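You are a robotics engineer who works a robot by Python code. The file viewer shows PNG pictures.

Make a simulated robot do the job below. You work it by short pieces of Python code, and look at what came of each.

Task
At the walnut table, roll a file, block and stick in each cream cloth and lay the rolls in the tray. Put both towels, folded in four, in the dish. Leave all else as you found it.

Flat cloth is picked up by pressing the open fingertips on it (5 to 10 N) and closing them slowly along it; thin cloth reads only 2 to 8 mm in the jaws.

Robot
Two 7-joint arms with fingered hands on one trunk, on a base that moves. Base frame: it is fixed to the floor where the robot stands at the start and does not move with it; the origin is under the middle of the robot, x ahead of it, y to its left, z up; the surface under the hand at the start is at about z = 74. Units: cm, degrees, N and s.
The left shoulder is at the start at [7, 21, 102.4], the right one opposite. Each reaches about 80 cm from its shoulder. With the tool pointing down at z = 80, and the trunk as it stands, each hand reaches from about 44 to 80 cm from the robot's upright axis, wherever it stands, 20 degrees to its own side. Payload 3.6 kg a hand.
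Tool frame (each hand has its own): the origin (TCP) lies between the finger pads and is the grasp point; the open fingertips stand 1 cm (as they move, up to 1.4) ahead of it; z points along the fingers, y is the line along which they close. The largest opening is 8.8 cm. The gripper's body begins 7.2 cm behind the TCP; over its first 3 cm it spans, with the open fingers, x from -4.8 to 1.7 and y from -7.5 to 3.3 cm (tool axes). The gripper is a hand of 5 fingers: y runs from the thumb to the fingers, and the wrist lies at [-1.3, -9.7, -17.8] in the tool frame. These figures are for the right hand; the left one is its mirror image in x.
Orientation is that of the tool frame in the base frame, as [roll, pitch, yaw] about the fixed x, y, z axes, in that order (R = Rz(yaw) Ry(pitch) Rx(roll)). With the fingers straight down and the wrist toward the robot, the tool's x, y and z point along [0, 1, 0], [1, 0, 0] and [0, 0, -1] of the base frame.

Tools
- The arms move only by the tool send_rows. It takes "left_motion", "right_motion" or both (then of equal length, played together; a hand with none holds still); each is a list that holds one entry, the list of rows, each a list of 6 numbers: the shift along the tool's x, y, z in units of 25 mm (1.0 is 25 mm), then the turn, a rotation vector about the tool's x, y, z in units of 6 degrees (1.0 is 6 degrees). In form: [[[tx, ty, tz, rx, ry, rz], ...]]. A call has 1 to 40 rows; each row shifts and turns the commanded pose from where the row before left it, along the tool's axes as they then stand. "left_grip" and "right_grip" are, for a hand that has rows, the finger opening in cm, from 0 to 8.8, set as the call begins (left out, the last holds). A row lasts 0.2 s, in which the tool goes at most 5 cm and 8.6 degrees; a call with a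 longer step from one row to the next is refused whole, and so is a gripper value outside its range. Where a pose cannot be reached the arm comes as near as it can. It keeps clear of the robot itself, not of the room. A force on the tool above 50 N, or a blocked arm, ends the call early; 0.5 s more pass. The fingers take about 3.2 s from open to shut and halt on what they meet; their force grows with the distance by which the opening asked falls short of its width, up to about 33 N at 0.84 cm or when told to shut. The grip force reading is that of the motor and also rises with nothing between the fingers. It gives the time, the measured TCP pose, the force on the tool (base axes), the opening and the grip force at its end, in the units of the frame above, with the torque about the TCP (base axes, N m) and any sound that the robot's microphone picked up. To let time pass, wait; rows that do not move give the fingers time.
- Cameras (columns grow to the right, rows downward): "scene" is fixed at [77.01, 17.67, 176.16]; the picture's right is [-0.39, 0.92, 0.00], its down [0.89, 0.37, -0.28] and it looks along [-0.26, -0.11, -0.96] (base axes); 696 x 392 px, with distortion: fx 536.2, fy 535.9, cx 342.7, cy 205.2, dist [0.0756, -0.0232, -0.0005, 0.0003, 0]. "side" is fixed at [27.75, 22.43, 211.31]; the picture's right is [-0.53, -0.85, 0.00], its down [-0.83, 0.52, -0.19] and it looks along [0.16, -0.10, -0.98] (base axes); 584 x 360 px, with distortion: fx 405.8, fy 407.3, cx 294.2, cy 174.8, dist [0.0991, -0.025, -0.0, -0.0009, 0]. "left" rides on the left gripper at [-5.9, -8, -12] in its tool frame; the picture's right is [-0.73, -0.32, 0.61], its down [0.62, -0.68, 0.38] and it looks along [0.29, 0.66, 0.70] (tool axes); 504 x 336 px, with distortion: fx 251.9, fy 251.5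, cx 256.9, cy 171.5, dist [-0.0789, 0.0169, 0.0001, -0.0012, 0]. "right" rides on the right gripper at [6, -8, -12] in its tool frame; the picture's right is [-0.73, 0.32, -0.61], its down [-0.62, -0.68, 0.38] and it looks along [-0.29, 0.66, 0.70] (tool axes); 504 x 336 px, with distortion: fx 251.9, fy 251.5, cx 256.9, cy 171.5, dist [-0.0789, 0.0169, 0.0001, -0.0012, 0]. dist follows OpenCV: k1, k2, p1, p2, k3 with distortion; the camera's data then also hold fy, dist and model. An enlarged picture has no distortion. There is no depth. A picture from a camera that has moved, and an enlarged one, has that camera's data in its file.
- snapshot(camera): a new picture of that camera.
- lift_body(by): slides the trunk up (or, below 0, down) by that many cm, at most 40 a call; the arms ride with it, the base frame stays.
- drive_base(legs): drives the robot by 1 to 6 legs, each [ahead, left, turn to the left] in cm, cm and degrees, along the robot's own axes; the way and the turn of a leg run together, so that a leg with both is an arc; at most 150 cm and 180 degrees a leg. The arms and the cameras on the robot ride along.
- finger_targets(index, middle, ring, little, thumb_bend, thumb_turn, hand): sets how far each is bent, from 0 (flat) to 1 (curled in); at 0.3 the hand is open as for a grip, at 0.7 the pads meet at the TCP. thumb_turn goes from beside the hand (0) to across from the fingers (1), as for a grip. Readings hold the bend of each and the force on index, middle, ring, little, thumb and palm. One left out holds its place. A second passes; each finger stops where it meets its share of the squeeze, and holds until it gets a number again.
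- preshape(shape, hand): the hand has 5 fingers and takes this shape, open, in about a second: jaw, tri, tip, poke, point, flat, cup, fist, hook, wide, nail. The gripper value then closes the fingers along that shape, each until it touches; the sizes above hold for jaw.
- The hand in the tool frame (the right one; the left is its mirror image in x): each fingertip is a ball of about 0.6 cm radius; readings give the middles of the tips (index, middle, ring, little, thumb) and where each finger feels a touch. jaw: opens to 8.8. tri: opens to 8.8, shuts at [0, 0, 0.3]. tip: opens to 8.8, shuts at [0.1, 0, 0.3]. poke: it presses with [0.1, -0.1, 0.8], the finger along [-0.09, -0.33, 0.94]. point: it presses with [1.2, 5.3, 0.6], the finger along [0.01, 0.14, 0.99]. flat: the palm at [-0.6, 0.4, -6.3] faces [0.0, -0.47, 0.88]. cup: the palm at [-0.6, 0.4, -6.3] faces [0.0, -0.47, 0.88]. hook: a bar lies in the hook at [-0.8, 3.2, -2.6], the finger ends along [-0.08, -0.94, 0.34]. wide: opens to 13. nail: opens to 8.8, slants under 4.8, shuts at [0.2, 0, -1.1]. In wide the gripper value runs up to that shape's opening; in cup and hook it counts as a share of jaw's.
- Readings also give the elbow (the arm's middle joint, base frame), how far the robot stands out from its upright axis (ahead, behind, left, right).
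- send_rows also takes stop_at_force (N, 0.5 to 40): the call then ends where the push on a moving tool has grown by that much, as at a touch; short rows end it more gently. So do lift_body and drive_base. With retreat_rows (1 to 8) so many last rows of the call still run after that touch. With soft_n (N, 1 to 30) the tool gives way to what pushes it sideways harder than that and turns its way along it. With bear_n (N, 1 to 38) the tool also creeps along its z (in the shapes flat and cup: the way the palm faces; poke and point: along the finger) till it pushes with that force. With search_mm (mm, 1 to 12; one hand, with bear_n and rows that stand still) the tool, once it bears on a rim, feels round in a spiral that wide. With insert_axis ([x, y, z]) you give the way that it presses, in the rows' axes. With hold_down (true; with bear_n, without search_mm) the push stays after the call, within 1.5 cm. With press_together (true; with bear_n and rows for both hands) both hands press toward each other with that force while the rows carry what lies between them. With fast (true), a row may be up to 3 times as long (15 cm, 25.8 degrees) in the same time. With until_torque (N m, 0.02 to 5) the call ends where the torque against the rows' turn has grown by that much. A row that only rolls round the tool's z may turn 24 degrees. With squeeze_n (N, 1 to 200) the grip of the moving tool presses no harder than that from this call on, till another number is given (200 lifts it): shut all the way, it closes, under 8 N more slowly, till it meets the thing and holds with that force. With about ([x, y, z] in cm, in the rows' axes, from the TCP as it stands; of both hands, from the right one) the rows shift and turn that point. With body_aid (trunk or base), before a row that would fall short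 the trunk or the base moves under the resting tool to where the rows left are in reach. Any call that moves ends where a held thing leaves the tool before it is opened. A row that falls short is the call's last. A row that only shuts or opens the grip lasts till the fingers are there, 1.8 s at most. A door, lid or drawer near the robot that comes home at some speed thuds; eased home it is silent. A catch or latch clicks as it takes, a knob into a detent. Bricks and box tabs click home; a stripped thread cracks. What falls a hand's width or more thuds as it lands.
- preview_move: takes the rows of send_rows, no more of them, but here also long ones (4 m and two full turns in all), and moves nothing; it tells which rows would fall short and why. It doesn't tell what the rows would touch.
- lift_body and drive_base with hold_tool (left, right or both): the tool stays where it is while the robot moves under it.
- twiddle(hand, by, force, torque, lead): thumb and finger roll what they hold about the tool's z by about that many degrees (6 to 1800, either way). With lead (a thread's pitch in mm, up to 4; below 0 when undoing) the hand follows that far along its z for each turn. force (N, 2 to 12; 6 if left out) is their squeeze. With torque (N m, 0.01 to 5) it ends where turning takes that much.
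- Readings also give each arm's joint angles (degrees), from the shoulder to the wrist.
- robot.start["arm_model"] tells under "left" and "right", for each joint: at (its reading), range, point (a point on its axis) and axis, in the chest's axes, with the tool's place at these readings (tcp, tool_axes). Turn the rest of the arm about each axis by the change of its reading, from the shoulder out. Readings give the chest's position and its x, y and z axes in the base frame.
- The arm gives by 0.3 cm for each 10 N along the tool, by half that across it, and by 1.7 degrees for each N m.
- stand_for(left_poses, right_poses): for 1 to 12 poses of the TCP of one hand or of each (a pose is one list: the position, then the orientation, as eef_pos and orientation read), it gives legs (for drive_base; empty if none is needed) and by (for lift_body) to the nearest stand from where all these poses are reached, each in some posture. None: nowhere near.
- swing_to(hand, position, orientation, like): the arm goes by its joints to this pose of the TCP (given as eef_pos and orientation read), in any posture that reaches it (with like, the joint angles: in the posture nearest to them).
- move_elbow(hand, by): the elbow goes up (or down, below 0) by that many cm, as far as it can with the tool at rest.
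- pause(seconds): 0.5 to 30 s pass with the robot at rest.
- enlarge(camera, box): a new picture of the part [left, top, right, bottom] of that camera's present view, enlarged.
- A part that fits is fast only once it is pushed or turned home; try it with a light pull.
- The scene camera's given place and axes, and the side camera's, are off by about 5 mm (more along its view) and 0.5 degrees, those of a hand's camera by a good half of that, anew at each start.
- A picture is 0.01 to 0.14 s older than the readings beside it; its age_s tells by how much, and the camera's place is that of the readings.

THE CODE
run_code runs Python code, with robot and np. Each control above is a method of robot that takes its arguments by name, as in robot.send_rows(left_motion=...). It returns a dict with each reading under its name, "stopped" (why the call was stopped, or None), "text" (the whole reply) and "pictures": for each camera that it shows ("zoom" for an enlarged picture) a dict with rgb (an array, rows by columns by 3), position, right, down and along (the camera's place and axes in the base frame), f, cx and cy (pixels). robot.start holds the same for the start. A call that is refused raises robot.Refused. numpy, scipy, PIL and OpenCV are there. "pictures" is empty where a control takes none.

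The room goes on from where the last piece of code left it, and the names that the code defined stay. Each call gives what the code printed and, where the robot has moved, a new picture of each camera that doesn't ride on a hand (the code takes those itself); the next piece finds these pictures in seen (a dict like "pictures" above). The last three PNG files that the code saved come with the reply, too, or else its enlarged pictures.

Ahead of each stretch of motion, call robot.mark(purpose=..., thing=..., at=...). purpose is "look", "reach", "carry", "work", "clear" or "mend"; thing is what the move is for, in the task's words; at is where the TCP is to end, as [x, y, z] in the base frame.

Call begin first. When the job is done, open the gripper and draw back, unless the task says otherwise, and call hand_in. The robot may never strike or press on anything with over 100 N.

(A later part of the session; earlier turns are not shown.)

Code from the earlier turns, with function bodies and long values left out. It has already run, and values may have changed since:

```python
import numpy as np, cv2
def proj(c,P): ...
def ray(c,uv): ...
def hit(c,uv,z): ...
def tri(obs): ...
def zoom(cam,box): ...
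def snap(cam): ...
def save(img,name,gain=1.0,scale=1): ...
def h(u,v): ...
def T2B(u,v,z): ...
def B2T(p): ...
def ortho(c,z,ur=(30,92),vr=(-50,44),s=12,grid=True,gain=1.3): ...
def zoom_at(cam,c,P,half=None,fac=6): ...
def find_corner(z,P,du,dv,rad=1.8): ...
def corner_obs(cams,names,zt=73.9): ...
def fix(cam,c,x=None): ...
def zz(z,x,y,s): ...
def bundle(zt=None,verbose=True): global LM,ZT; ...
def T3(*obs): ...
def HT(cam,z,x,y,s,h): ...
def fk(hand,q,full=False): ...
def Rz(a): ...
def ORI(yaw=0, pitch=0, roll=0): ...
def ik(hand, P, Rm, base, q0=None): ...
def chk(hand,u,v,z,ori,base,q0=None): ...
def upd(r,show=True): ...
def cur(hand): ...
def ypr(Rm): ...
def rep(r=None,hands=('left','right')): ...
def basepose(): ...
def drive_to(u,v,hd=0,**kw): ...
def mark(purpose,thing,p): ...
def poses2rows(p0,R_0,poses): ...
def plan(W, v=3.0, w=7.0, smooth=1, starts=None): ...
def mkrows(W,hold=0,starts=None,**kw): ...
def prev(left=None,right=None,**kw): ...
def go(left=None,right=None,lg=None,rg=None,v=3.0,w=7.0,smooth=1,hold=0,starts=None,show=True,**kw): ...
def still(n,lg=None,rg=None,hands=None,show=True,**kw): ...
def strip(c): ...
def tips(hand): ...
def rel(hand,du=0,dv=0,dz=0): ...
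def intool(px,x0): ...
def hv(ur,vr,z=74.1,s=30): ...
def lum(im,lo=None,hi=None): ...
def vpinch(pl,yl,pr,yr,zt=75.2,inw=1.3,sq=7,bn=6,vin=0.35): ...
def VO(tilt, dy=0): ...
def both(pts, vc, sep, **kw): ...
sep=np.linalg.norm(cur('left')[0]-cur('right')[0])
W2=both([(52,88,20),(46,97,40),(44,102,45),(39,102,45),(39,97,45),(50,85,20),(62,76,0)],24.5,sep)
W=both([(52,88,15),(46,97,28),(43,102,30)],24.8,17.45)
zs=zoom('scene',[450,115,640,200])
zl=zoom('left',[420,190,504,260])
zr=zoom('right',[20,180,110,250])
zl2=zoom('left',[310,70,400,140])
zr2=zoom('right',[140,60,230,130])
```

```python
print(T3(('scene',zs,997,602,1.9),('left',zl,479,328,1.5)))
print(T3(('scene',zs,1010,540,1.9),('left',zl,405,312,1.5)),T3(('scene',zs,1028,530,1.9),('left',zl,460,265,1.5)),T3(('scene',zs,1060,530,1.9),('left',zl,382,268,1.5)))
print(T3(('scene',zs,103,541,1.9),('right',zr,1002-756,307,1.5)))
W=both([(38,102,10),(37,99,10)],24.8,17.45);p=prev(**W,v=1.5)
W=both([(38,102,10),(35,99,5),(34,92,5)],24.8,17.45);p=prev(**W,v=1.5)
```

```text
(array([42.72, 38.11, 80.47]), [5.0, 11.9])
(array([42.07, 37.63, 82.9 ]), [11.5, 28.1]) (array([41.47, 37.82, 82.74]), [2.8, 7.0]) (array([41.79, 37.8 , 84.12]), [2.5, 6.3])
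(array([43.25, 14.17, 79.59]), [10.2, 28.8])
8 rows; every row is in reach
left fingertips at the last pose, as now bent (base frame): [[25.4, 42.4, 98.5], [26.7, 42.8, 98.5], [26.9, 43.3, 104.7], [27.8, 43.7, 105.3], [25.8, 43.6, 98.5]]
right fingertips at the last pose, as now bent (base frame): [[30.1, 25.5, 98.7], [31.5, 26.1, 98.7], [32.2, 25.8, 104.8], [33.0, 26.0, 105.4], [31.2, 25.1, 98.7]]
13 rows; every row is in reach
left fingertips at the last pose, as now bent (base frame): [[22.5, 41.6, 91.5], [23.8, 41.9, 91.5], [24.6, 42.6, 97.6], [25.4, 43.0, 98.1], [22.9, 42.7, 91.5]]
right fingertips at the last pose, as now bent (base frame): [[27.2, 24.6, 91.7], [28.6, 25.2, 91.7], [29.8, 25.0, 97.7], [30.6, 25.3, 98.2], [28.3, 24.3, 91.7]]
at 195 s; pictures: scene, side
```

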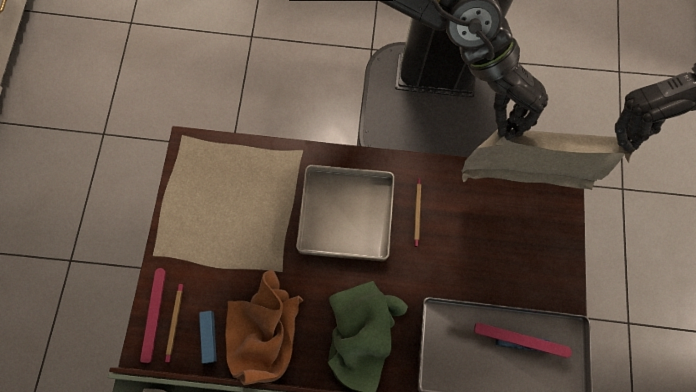

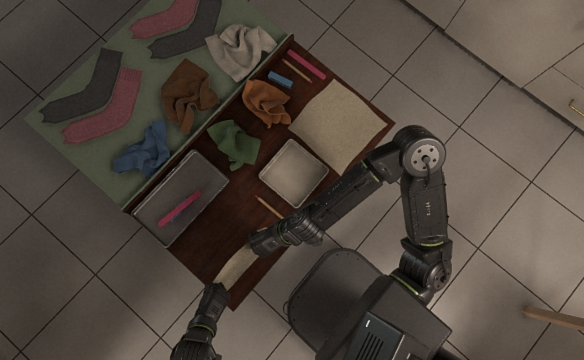

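```python
mark('mend','cream cloth',(61.7,33,75.5))
W=both([(33.5,102,8,1.5),(33.2,92,5,1.8),(44,84,10,2),(54,78.5,6,2),(61.7,75.7,0,1.5)],24.2,17.45)
p=prev(**W)
if p['text'].startswith('every'): r=go(**W)
cl,cr=hv(0,0)
zs=zoom('scene',[420,150,600,310]);save(lum(ortho(fix('scene',zs),74.2,ur=(34,66),vr=(6,42),s=24)),'c.png')
```

```text
32 rows; every row is in reach
left fingertips at the last pose, as now bent (base frame): [[49.3, 48.7, 75.4], [50.6, 49.1, 75.2], [51.9, 49.9, 81.2], [52.8, 50.4, 81.6], [49.7, 49.9, 75.3]]
right fingertips at the last pose, as now bent (base frame): [[53.9, 31.9, 75.5], [55.3, 32.5, 75.3], [57.0, 32.5, 81.2], [57.9, 32.8, 81.6], [55.0, 31.6, 75.4]]
t 201.9 stopped: None
  left [61.83 32.79 75.7 ] [-90.5  -0.4  -0.1] F [-0.  -0.4 -0.4] open 0.0 gf 6.8 [0.1, 0.1, 0.0, 0.0, 0.0, 0.1] q [73, 26, -83, 41, 119, -71, -86]
  right [61.73 15.43 75.69] [90.2  0.2 -0.2] F [-0.   0.5  0.1] open 0.0 gf 7.4 [0.1, 0.0, 0.1, 0.1, 0.1, 0.1] q [78, 5, -98, 34, 128, -60, -75]
at 202 s; pictures: scene, side, h.png, c.png
```

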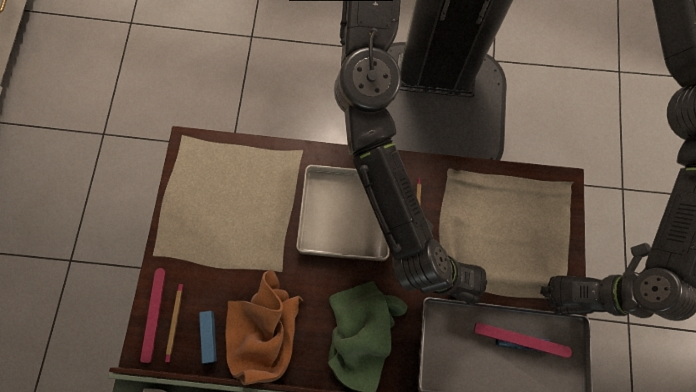

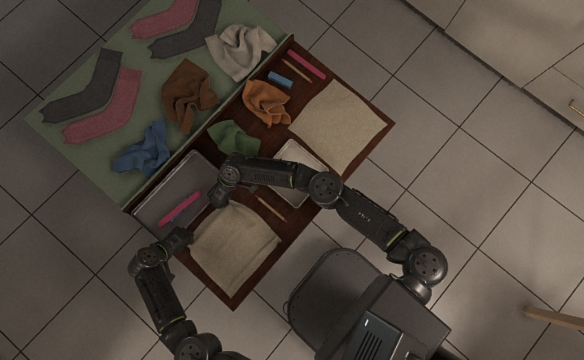

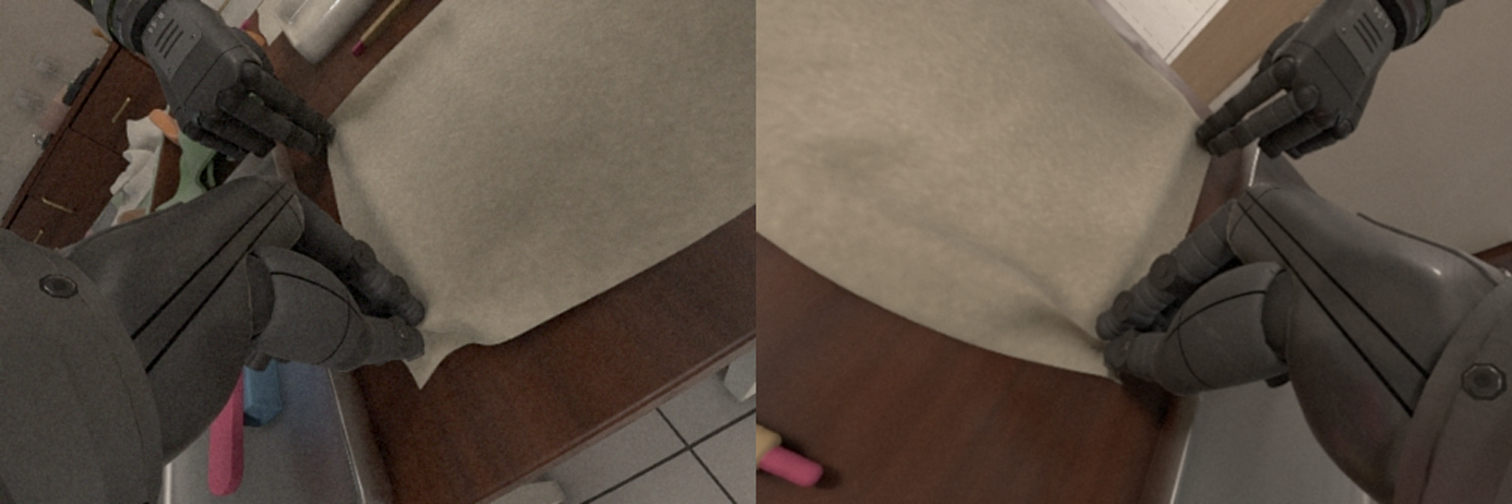

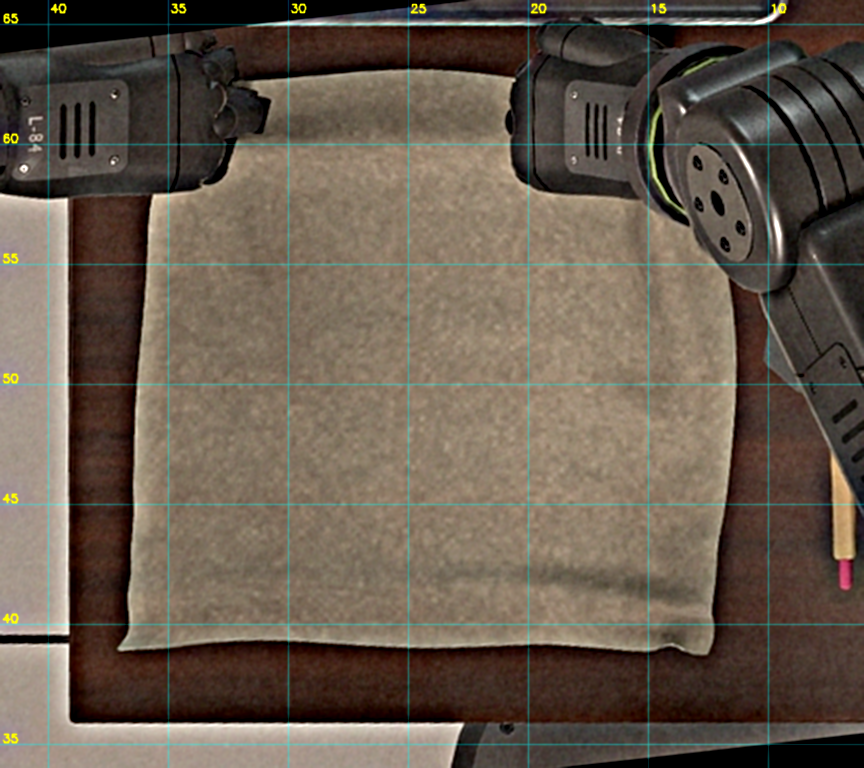

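```python
mark('clear','cream cloth',(61.7,34,79))
r=go(left=[((61.8,32.9,75.25),None)],right=[((61.7,15.4,75.25),None)],v=0.5,smooth=0,show=False)
r=go(left=[((61.8,34.2,75.25),None)],right=[((61.7,14.1,75.25),None)],v=0.33,smooth=0,lg=2.6,rg=2.6,show=False)
mark('mend','stick',(49,7.2,76))
Wl=[((61.8,34.2,79.5),None,1.3),((66,31,82),(-45,-4)),((71.3,27,81),(0,-6))]
Wr=[((61.7,14.1,79.5),None,1.3),((55,10,80),(90,0)),((49.05,7.25,78),(90,0))]
r=go(left=Wl,right=Wr,w=8,show=False)
r=upd(robot.preshape(shape='nail',hand='right'),False)
r=go(left=[((71.3,27,80.3),(0,-6))],right=[((49.05,7.25,76.2),(90,0),0.2)],rg=2.2,lg=4.2,smooth=0)
cl,cr=hv(0,0)
save(ortho(fix('right',cr),74.5,ur=(38,60),vr=(-2,18),s=30),'a.png')
save(np.hstack([ortho(fix('left',cl),zz_,ur=(62,80),vr=(15,38),s=26) for zz_ in (76.3,76.9)]),'b.png')
```

```text
t 212.3 stopped: None
  left [71.26 26.95 80.36] [ 0.2 -6.1  0.1] F [ 0.5  0.5 -0.6] open 4.07 gf 0.2 [0.0, 0.0, 0.1, 0.0, 0.0, 0.0] q [88, 20, -110, 62, 57, -43, 65]
  right [49.04  7.27 76.28] [90.1 -0.1  0.1] F [0.7 0.1 1. ] open 2.22 gf 0.0 [0.0, 0.0, 0.0, 0.0, 0.0, 0.1] q [87, 38, -111, 93, 118, -39, -55]
at 212 s; pictures: scene, side, h.png, a.png, b.png
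```

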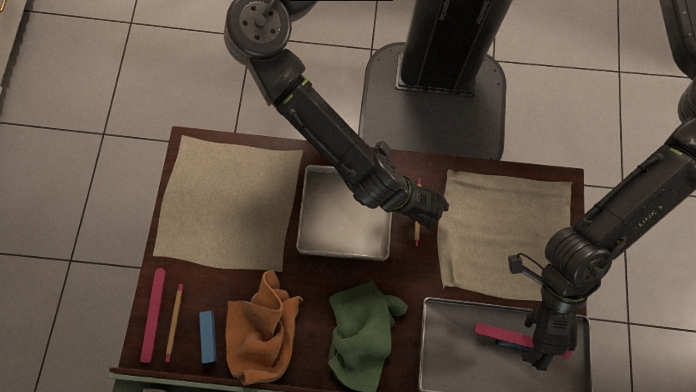

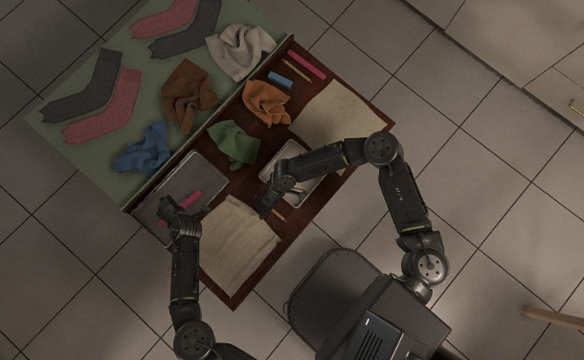

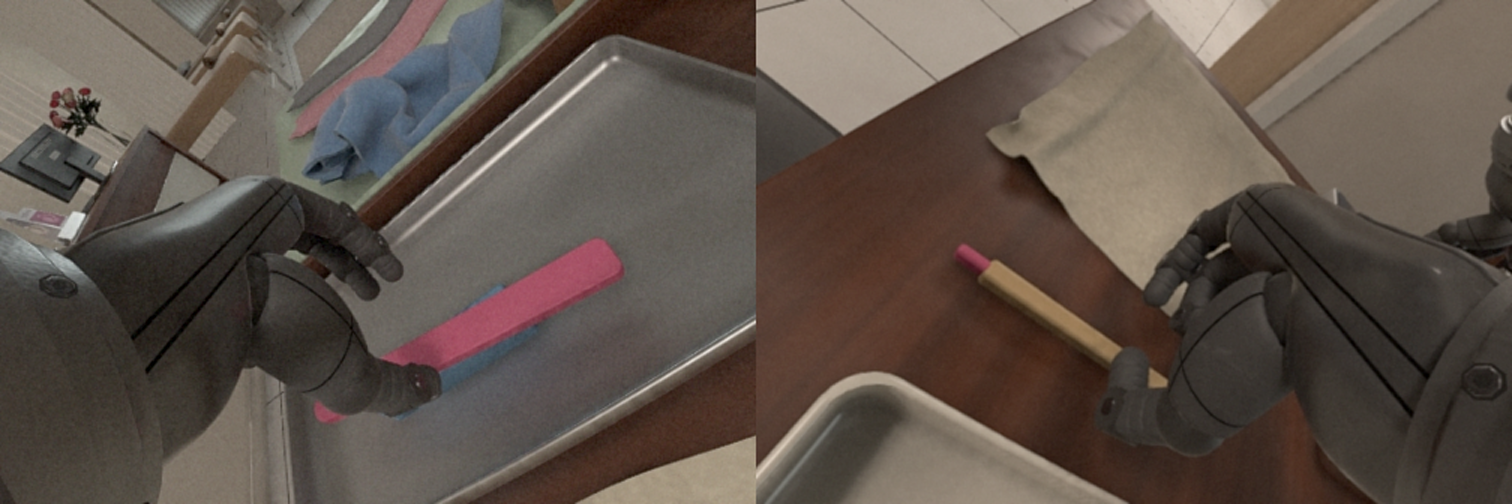

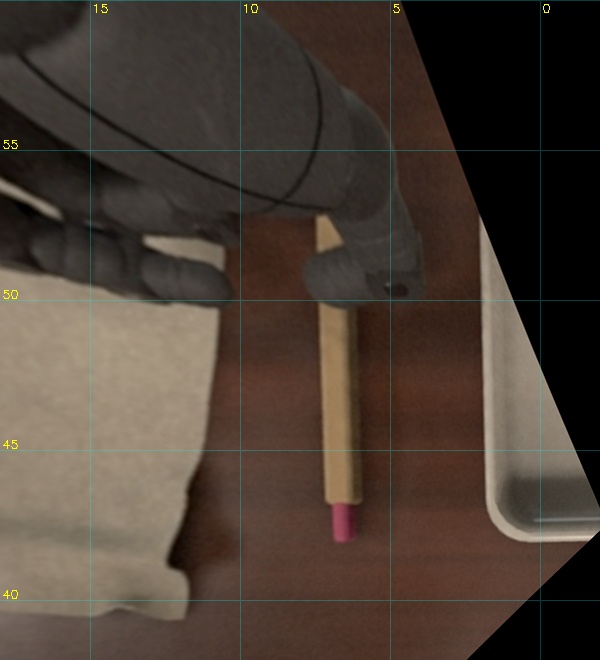

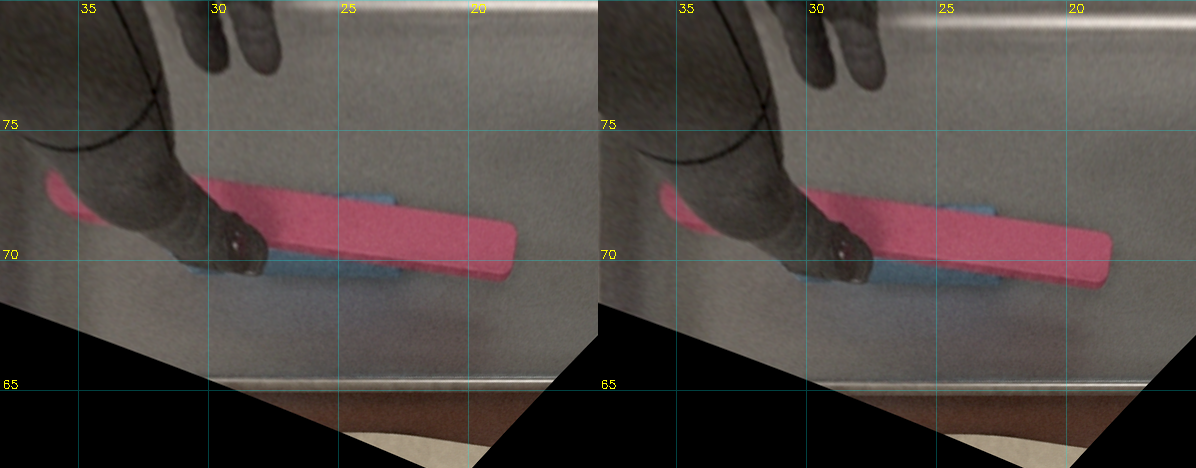

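```python
r=go(right=[((49.0,6.8,74.3),(91.3,0))],v=0.8,show=False)
r=go(right=[((49.0,6.8,73.3),(91.3,0))],v=0.3,smooth=0,stop_at_force=3)
r=still(4,rg=0,squeeze_n=5,bear_n=2)
print(r.get('right_touch'))
mark('carry','stick',(48.6,23.8,73.7))
r=go(right=[(rel('right',dz=3),None,0.8),((48.5,15,78),(45,0)),((48.6,23.8,76.5),(0,0)),((48.6,23.8,74.6),(0,0),1.0)],w=7.5)
cl,cr=hv(0,0)
save(ortho(fix('right',cr),cur('right')[0][2]+1.1,ur=(38,60),vr=(14,36),s=30),'a.png')
```

```text
t 215.6 stopped: stopped in row 4 (right hand): the force on the tool changed by as much as was asked; the commanded pose now lies on the row's line, as far along as the tool got
  right [48.98  6.79 73.57] [91.4  0.3 -0. ] F [0.8 0.1 2.1] open 2.26 gf 0.1 [1.4, 0.1, 0.0, 0.1, 0.1, 0.0] q [82, 38, -110, 90, 118, -40, -59]
t 217.3 stopped: None
  right [48.96  6.78 73.55] [91.4  0.3 -0. ] F [0.7 0.7 2.6] open 0.52 gf 4.9 [7.1, 0.1, 0.1, 0.0, 4.8, 0.0] q [82, 38, -110, 90, 118, -40, -59]
[[0.3, 0.45, -0.72], None, None, None, [0.08, -0.67, -1.0]]
t 221.9 stopped: None
  right [48.62 23.91 74.54] [-0.2  0.  -0.3] F [ 0.3 -0.3  0.6] open 0.48 gf 5.2 [4.5, 0.1, 0.1, 0.1, 4.3, 0.0] q [82, 3, -111, 93, 42, -75, 106]
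at 222 s; pictures: scene, side, h.png, a.png
```

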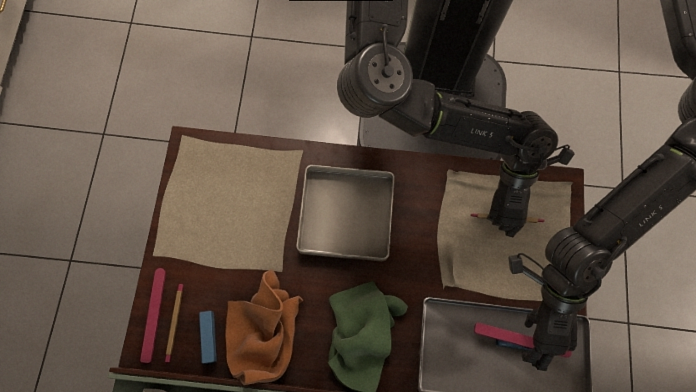

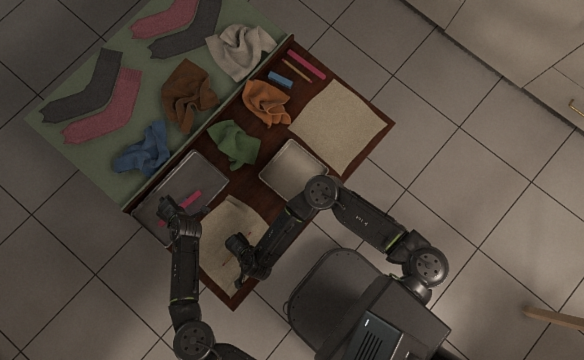

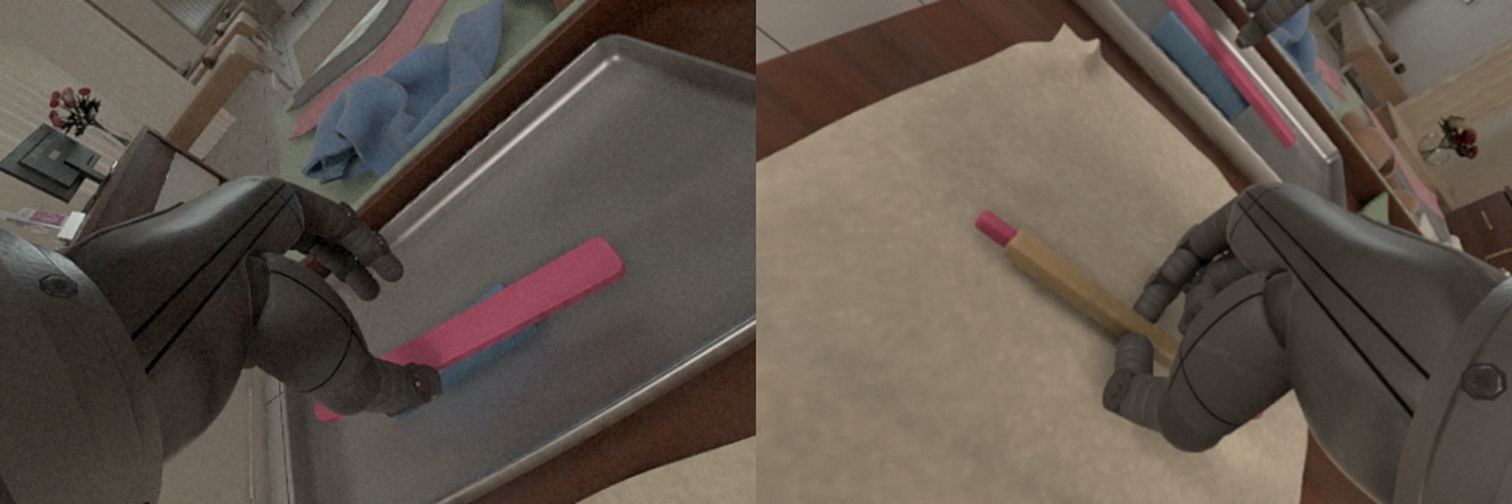

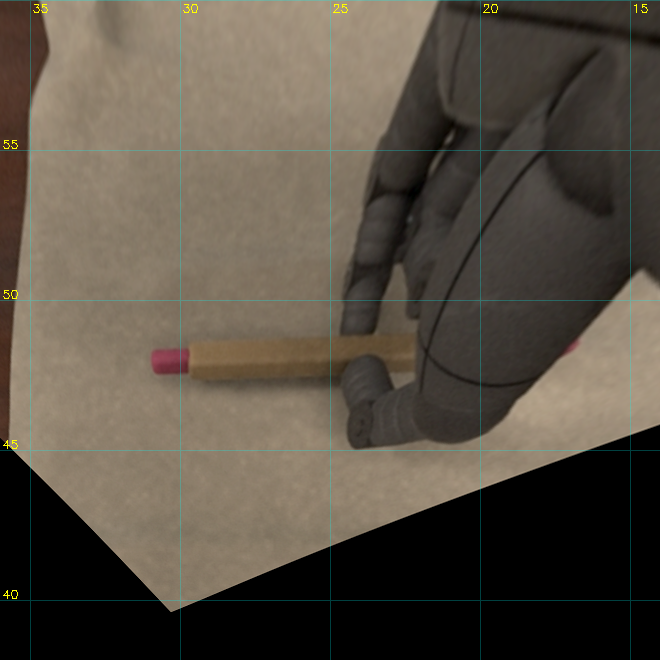

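```python
Wl=[((71.15,27.2,78.3),(0,-2),0.8),((71.15,27.2,76.5),(0,0),0.7)]
Wr=[((48.65,23.85,74.1),(-2,0)),((48.65,23.85,73.75),(-2,0))]
r=go(left=Wl,right=Wr)
r=upd(robot.send_rows(left_motion=[[[0.]*6]*5],left_grip=0,squeeze_n=6,right_motion=[[[0.]*6]*5],right_grip=2.2))
print(r.get('left_touch'))
mark('carry','block and file',(50.3,23.9,76.1))
Wl=[(rel('left',dz=3.5),None,0.8),((64,26,80.5),(2,0),2),((56,24.5,80),(3,0),2),((50.35,23.9,78.5),(3,0),1.5)]
Wr=[(rel('right',dz=3.8),None,1.0),((44,11,80),(30,0)),((41,7,80),(65,0)),((40.5,5,80),(90,0))]
p=prev(left=Wl,right=Wr,w=8)
if p['text'].startswith('every'): r=go(left=Wl,right=Wr,w=8)
cl,cr=hv(0,0)
save(np.hstack([ortho(fix('left',cl),zz_,ur=(40,58),vr=(12,35),s=26) for zz_ in (74.6,78.55)]),'b.png')
```

```text
t 224.0 stopped: None
  left [71.21 27.17 76.55] [0.1 0.  0. ] F [-0.5 -0.2  0.3] open 4.07 gf 0.1 [0.1, 0.1, 0.1, 0.0, 0.0, 0.0] q [83, 16, -108, 51, 67, -43, 53]
  right [48.61 23.83 73.8 ] [-1.8  0.1  0.2] F [ 0.7 -0.3  0.5] open 0.48 gf 5.1 [4.4, 0.0, 0.0, 0.0, 4.4, 0.0] q [84, 1, -114, 92, 44, -74, 109]
t 226.2 stopped: None
  left [71.17 27.2  76.48] [0.1 0.  0. ] F [ 0.2 -0.3  0.1] open 1.81 gf 6.5 [2.8, 2.5, 0.0, 0.1, 5.3, 0.0] q [83, 16, -108, 51, 67, -43, 53]
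  right [48.61 23.84 73.8 ] [-1.8  0.1  0.2] F [ 0.8 -0.7  0.4] open 2.22 gf 0.0 [0.0, 0.0, 0.1, 0.0, 0.0, 0.0] q [84, 1, -114, 92, 44, -74, 109]
[[-0.7, 1.09, 0.29], [0.82, 1.11, 0.28], None, None, [-0.06, -1.05, 0.24]]
20 rows; every row is in reach
left fingertips at the last pose, as now bent (base frame): [[43.2, 37.0, 78.2], [42.7, 38.3, 78.2], [40.2, 38.9, 83.8], [40.0, 39.9, 84.3], [40.0, 36.6, 78.3]]
right fingertips at the last pose, as now bent (base frame): [[36.8, 17.8, 80.9], [38.2, 16.1, 83.9], [39.6, 16.2, 84.6], [40.5, 16.5, 85.2], [37.8, 14.4, 81.1]]
t 231.0 stopped: None
  left [50.31 23.82 78.52] [ 3.1 -0.2  0.1] F [ 0.1  0.5 -0.4] open 1.89 gf 6.2 [2.7, 2.8, 0.1, 0.0, 5.4, 0.1] q [91, 33, -114, 114, 40, -70, 101]
  right [40.52  4.86 79.95] [90.  -0.1 -0. ] F [ 0.8  0.3 -0.6] open 2.22 gf 0.1 [0.0, 0.1, 0.1, 0.0, 0.1, 0.0] q [101, 50, -124, 117, 111, -32, -42]
at 231 s; pictures: scene, side, h.png, b.png
```

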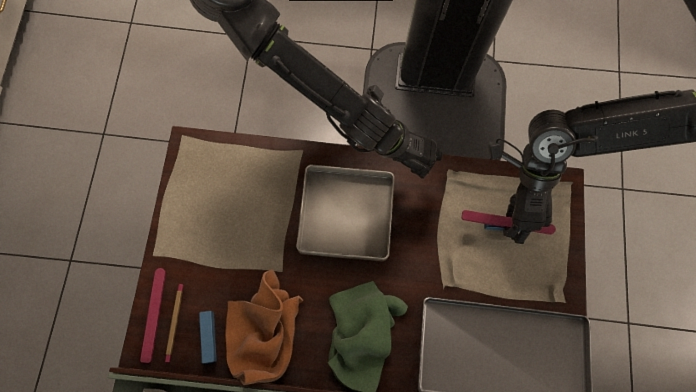

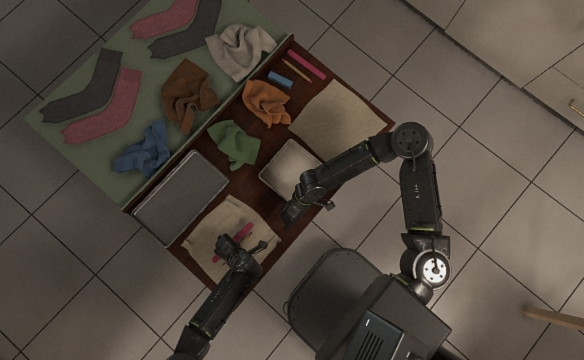

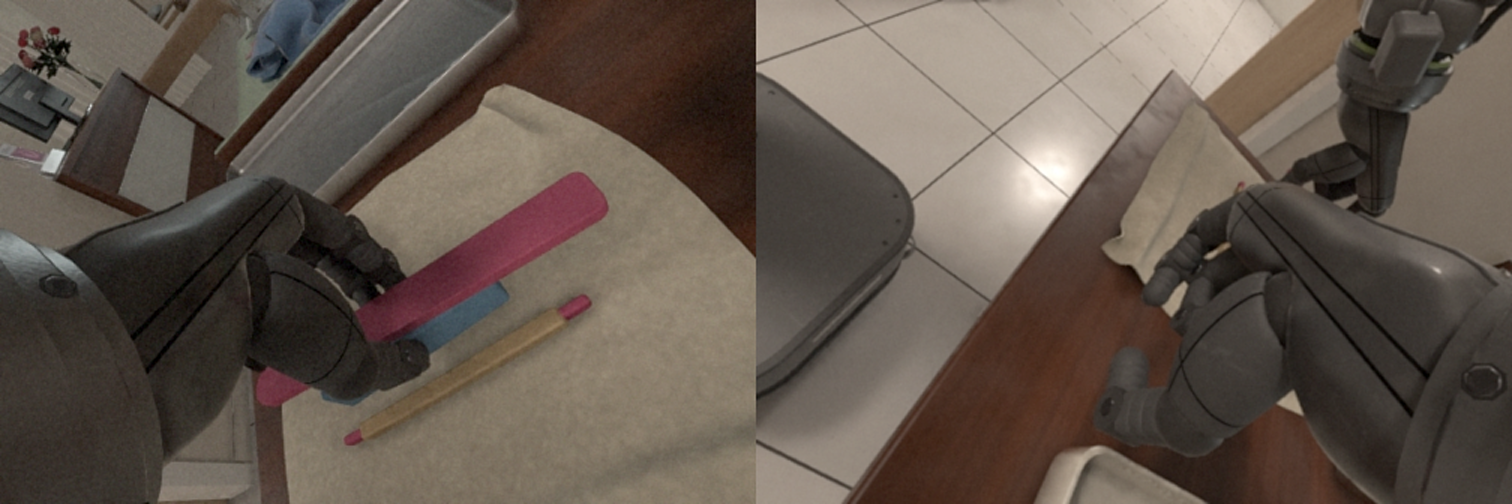

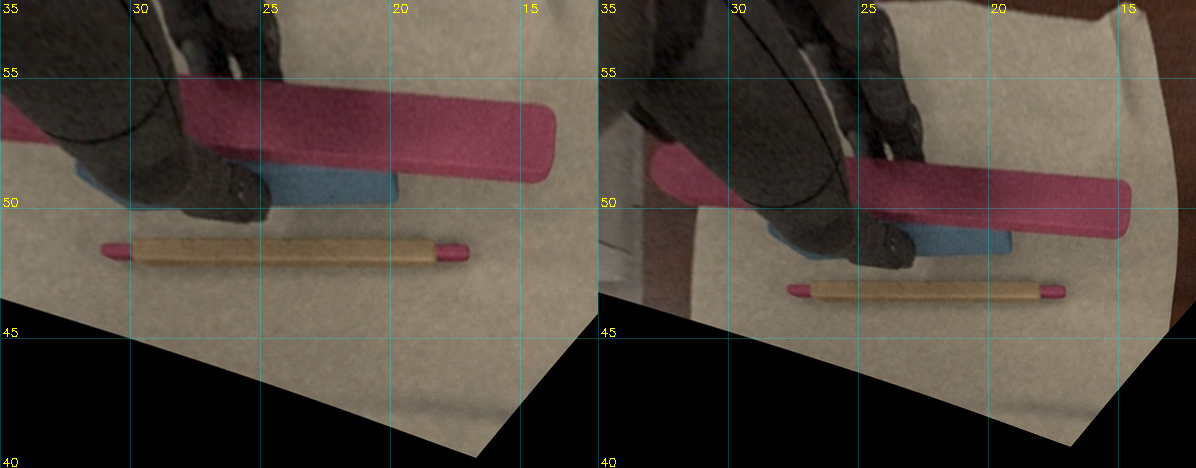

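```python
r=go(left=[((50.25,23.9,76.8),(3,0))],v=0.8,show=False)
r=go(left=[((50.25,23.9,75.9),(3,0))],v=0.25,smooth=0,stop_at_force=3)
mark('clear','block and file',(50.2,24,80))
r=go(left=[(rel('left',dz=0.2),None,0.07)],lg=3.4,smooth=0,show=False)
r=upd(robot.preshape(shape='tri',hand='right'),False)
mark('reach','cream cloth',(40.5,34,75))
Wl=[(rel('left',dz=4),None,1.0),((44,32,81),(-50,0)),((40.6,34,78.5),(-90,0))]
Wr=[((40.5,5.5,80),None),((40.5,11,79.5),(90,0)),((40.6,14.8,78.5),(90,0))]
r=go(left=Wl[:1],right=Wr[:1],rg=2.4,smooth=0,show=False)
r=go(left=Wl[1:],right=Wr[1:],w=8,lg=2.4)
cl,cr=hv(0,0)
save(np.hstack([ortho(fix('left',cl),74.1,ur=(34,52),vr=(24,40),s=30),ortho(fix('right',cr),74.1,ur=(34,52),vr=(8,24),s=30)]),'a.png')
zs=zoom('scene',[420,150,600,310]);save(lum(ortho(fix('scene',zs),76.5,ur=(34,66),vr=(6,42),s=24)),'c.png')
```

```text
t 233.7 stopped: None
  left [50.23 23.87 76.02] [ 3.1 -0.1 -0.5] F [-0.2 -0.1  1.6] open 1.89 gf 6.4 [2.7, 2.4, 0.1, 0.0, 5.8, 0.0] q [87, 32, -115, 112, 37, -70, 102]
t 241.6 stopped: None
  left [40.66 34.06 78.49] [-90.1  -0.4   0.1] F [ 0.2 -0.7 -0.3] open 2.33 gf 0.1 [0.1, 0.0, 0.0, 0.1, 0.0, 0.1] q [91, 65, -115, 114, 115, -43, -60]
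  right [40.66 14.91 78.5 ] [90.  -0.1 -0. ] F [ 1.4 -0.3  0.2] open 2.63 gf 0.0 [0.0, 0.1, 0.0, 0.0, 0.1, 0.0] q [100, 29, -126, 112, 102, -22, -22]
at 242 s; pictures: scene, side, h.png, a.png, c.png
```

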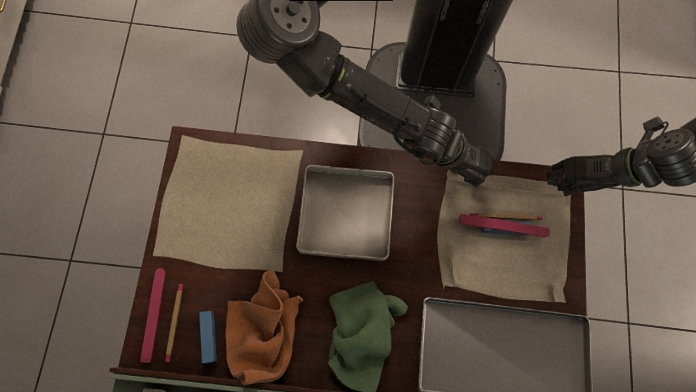

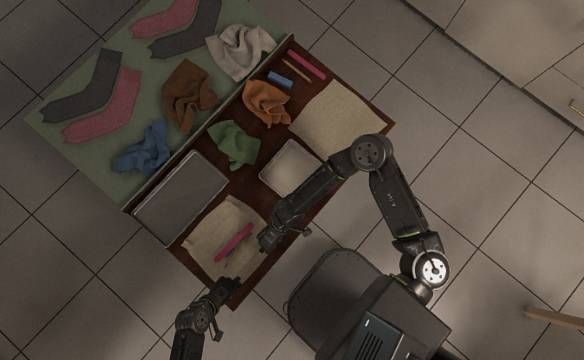

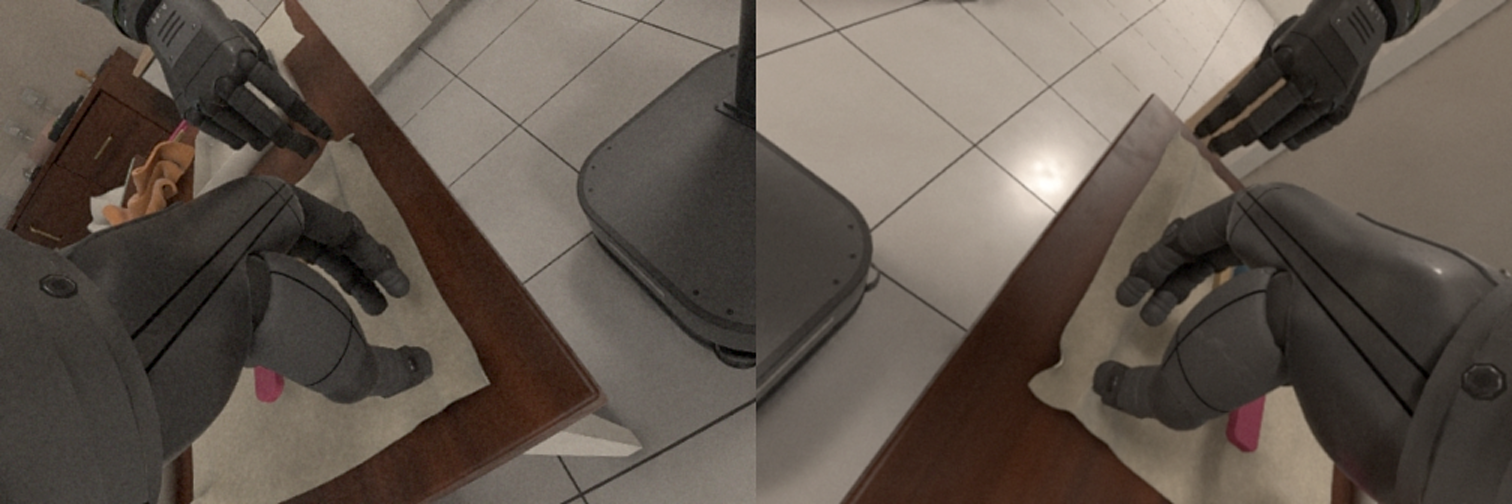

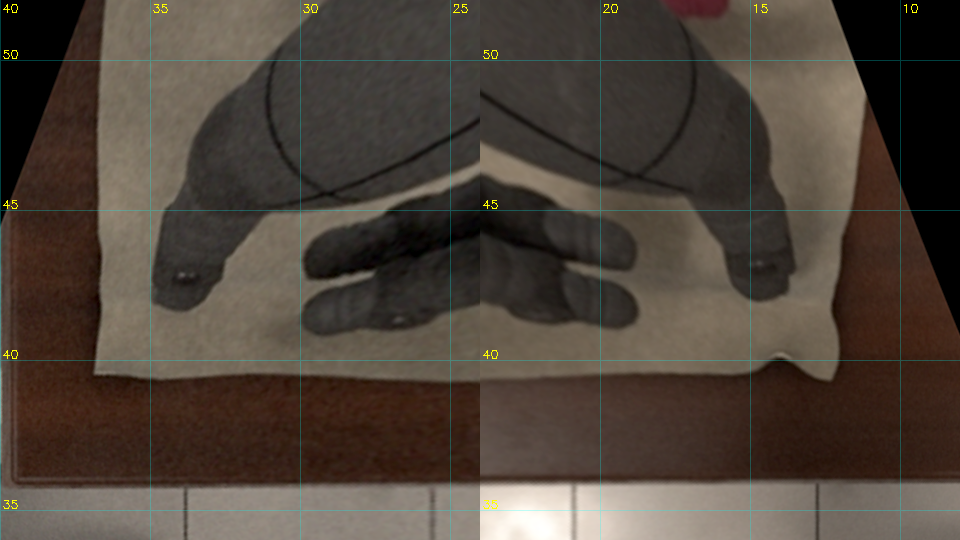

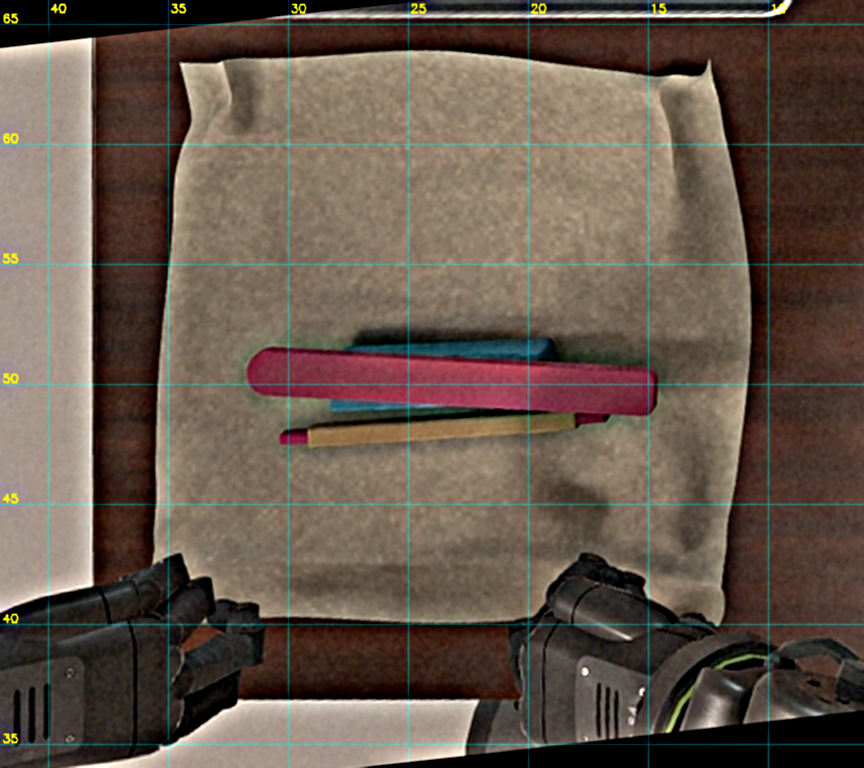

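```python
r=vpinch((40.35,34.2),-90,(40.35,14.7),90,inw=1.3)
sep=np.linalg.norm(cur('left')[0]-cur('right')[0]);vc=(cur('left')[0][1]+cur('right')[0][1])/2;print(sep,vc)
mark('work','cream cloth',(53.3,32.6,76.5))
W=both([(41,77,-5),(42.5,79,-12),(45.3,80.6,-22),(48,81,-30),(51,80.3,-38),(53,78.3,-42),(53.3,76.5,-42)],24.2,sep-0.1)
p=prev(**W,v=1.2,w=4)
W=both([(41,77,-5),(42.5,79,-12),(45.3,80.6,-22),(48,81,-30)],24.2,sep-0.1)
r=go(**W,v=1.0,w=4)
cl,cr=hv(0,0)
save(lum(zoom('scene',[420,150,600,280])['rgb']),'b.png',1.3,1.5)
save(lum(zoom('side',[170,190,300,300])['rgb']),'c.png',1.3,1.5)
```

```text
t 244.9 stopped: None
  left [40.41 34.2  74.99] [-90.1   0.1  -0.3] F [1.  1.  7.4] open 2.41 gf 0.0 [0.1, 0.0, 0.0, 0.0, 0.3, 0.0] q [88, 62, -118, 111, 114, -38, -62]
  right [40.33 14.71 75.01] [90.   0.   0.2] F [-0.   0.3  8.1] open 1.89 gf 0.5 [0.0, 0.0, 0.0, 0.0, 0.1, 0.0] q [94, 29, -125, 109, 96, -21, -20]
t 247.2 stopped: None
  left [40.5  32.84 75.14] [-90.1   0.   -0.5] F [0.5 0.9 6.7] open 0.0 gf 6.5 [0.0, 0.2, 0.1, 0.0, 0.0, 0.0] q [88, 61, -118, 112, 112, -37, -59]
  right [40.33 15.9  74.89] [90.   0.2  0.2] F [-0.5 -1.5  7.1] open 0.7 gf 7.0 [0.0, 0.0, 0.0, 0.0, 0.0, 0.0] q [94, 27, -125, 108, 94, -21, -17]
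[[-0.75, 0.03, 0.33], [0.63, 0.09, 0.47], [2.11, -0.65, -5.23], [2.95, -0.61, -5.72], [0.04, -0.81, 0.38]] [[0.73, 0.47, 0.15], [-0.63, 0.59, 0.14], [-2.11, -0.3, -5.54], [-3.12, -0.56, -5.91], [0.02, -0.43, 0.05]]
16.942523424803056 24.371285316279852
18 rows; left hand would fall short: row 12, 13, 14, 15, 16 (row 12: joint 5, 6 at its end (1 is at the shoulder); short by 0.6 cm and 2.0 degrees; no clear posture reaches the last pose from here; it does with the base 10.0 cm ahead and 0.0 to the left; it does with the tool turned by [8.0, -29.0, 0.0] degrees about the base axes; with body_aid the robot looks for a place from which the rows are in reach)
right hand would fall short: row 13, 14, 15, 16, 18 (row 13: joint 6 at its end (1 is at the shoulder); short by 0.5 cm and 1.0 degrees; no clear posture reaches the last pose from here; it does with the base 10.0 cm ahead and 0.0 to the left; it does with the tool turned by [21.0, -16.0, -14.0] de
t 250.5 stopped: None
  left [47.99 32.7  80.71] [-90.1   0.1  30.3] F [-0.2 -1.6  0.8] open 0.0 gf 7.6 [0.2, 0.0, 0.1, 0.0, 0.1, 0.0] q [86, 39, -109, 68, 142, -78, -64]
  right [47.96 15.81 80.74] [ 90.    0.  -30.3] F [ 1.1 -0.2  0.7] open 0.7 gf 7.3 [0.0, 0.0, 0.0, 0.0, 0.1, 0.0] q [82, 18, -102, 64, 138, -69, -49]
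at 251 s; pictures: scene, side, h.png, b.png, c.png
```

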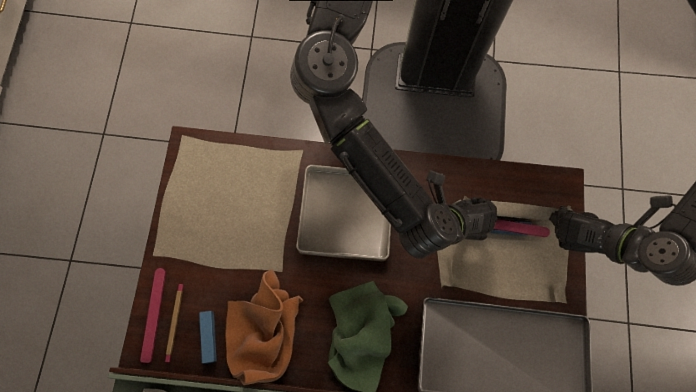

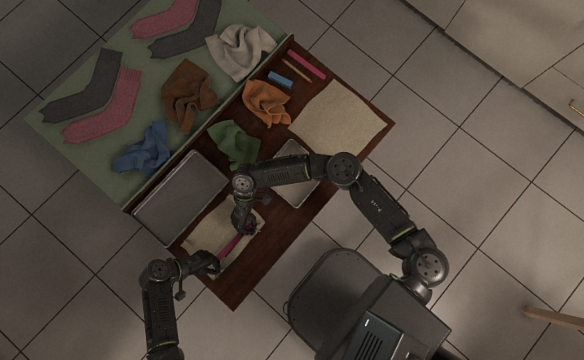

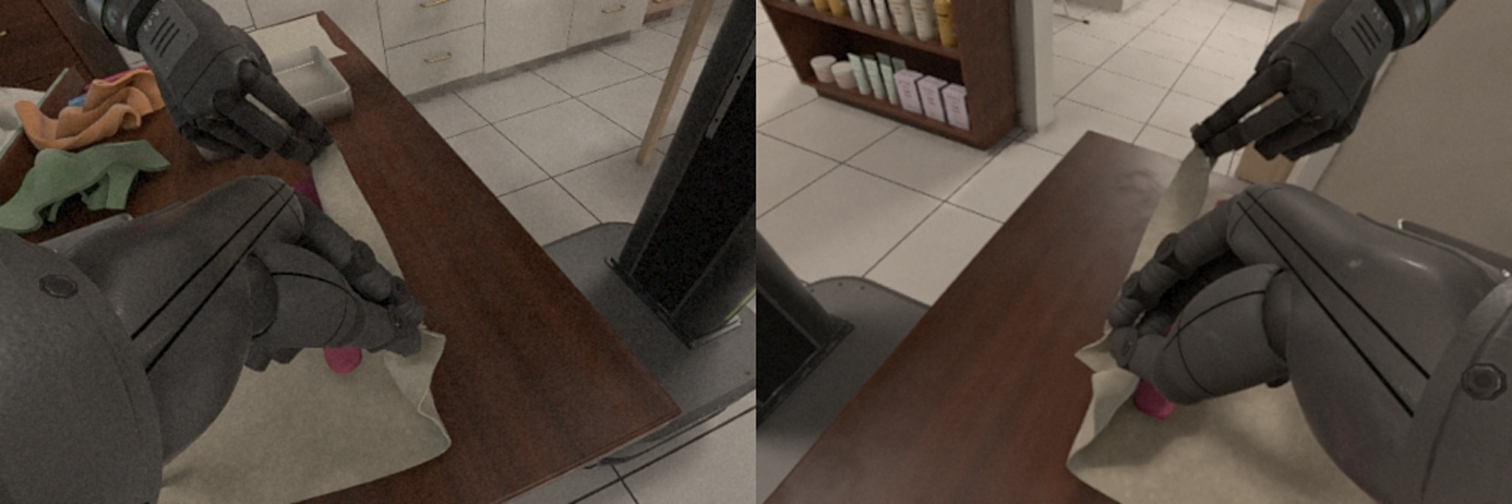

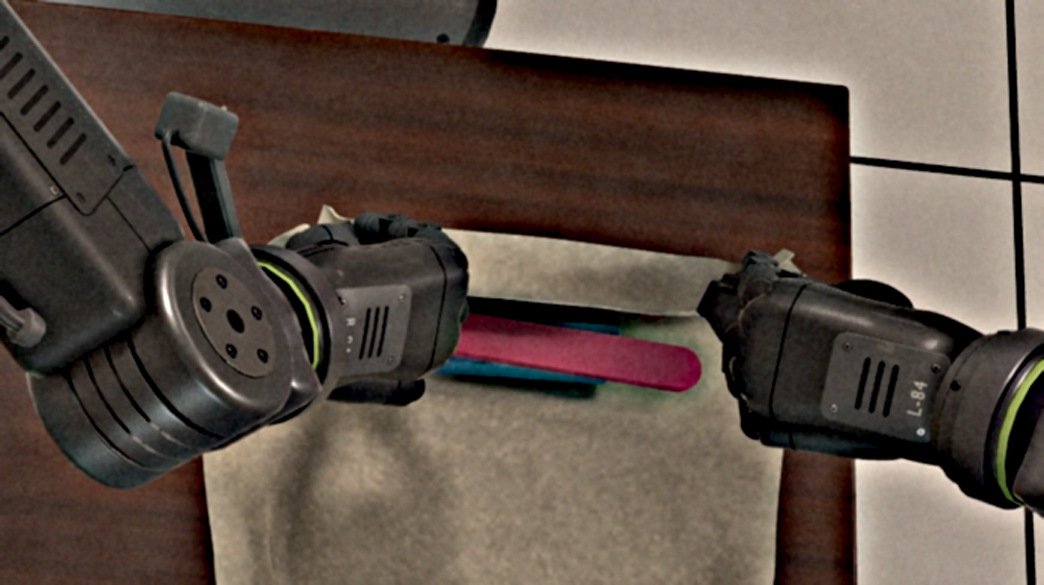

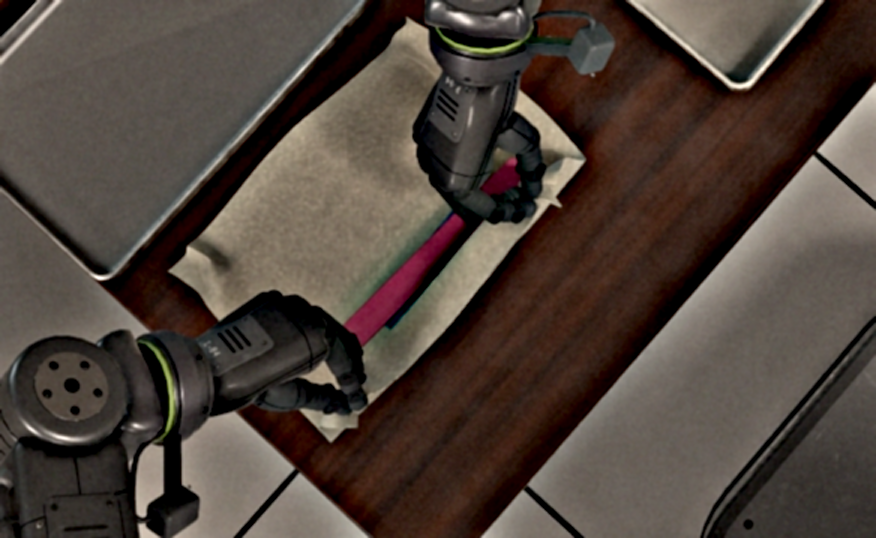

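```python
for t in (-25,-20,-15):
    W=both([(51,80.4,(t-30)/2),(53,78.5,t),(53.4,76.5,t)],24.2,16.8)
    p=prev(**W,v=0.8,w=4)
    if p['text'].startswith('every'): break
print(t)
W=both([(51,80.4,(t-30)/2),(52.8,78.8,t)],24.2,16.8)
r=go(**W,v=0.8,w=4)
cl,cr=hv(0,0)
save(lum(zoom('scene',[420,150,600,280])['rgb']),'b.png',1.3,1.5)
save(lum(zoom('side',[170,190,300,300])['rgb']),'c.png',1.3,1.5)
```

```text
12 rows; every row is in reach
left fingertips at the last pose, as now bent (base frame): [[41.2, 46.1, 76.5], [42.2, 46.4, 75.7], [45.8, 48.0, 80.6], [46.8, 48.4, 80.5], [41.6, 46.9, 76.1]]
right fingertips at the last pose, as now bent (base frame): [[46.0, 30.7, 76.6], [47.1, 31.1, 76.1], [50.9, 31.2, 80.7], [52.0, 31.4, 80.6], [46.9, 30.0, 76.5]]
-25
t 252.9 stopped: None
  left [52.76 32.58 78.73] [-90.1   0.1  25. ] F [-0.9 -0.8  0.8] open 0.0 gf 6.8 [0.0, 0.0, 0.0, 0.0, 0.0, 0.0] q [82, 31, -106, 52, 141, -81, -72]
  right [52.84 15.85 78.87] [ 89.9  -0.1 -24.8] F [0.4 0.3 0.1] open 0.7 gf 7.0 [0.0, 0.0, 0.0, 0.0, 0.0, 0.0] q [79, 10, -100, 47, 136, -73, -58]
at 253 s; pictures: scene, side, h.png, b.png, c.png
```

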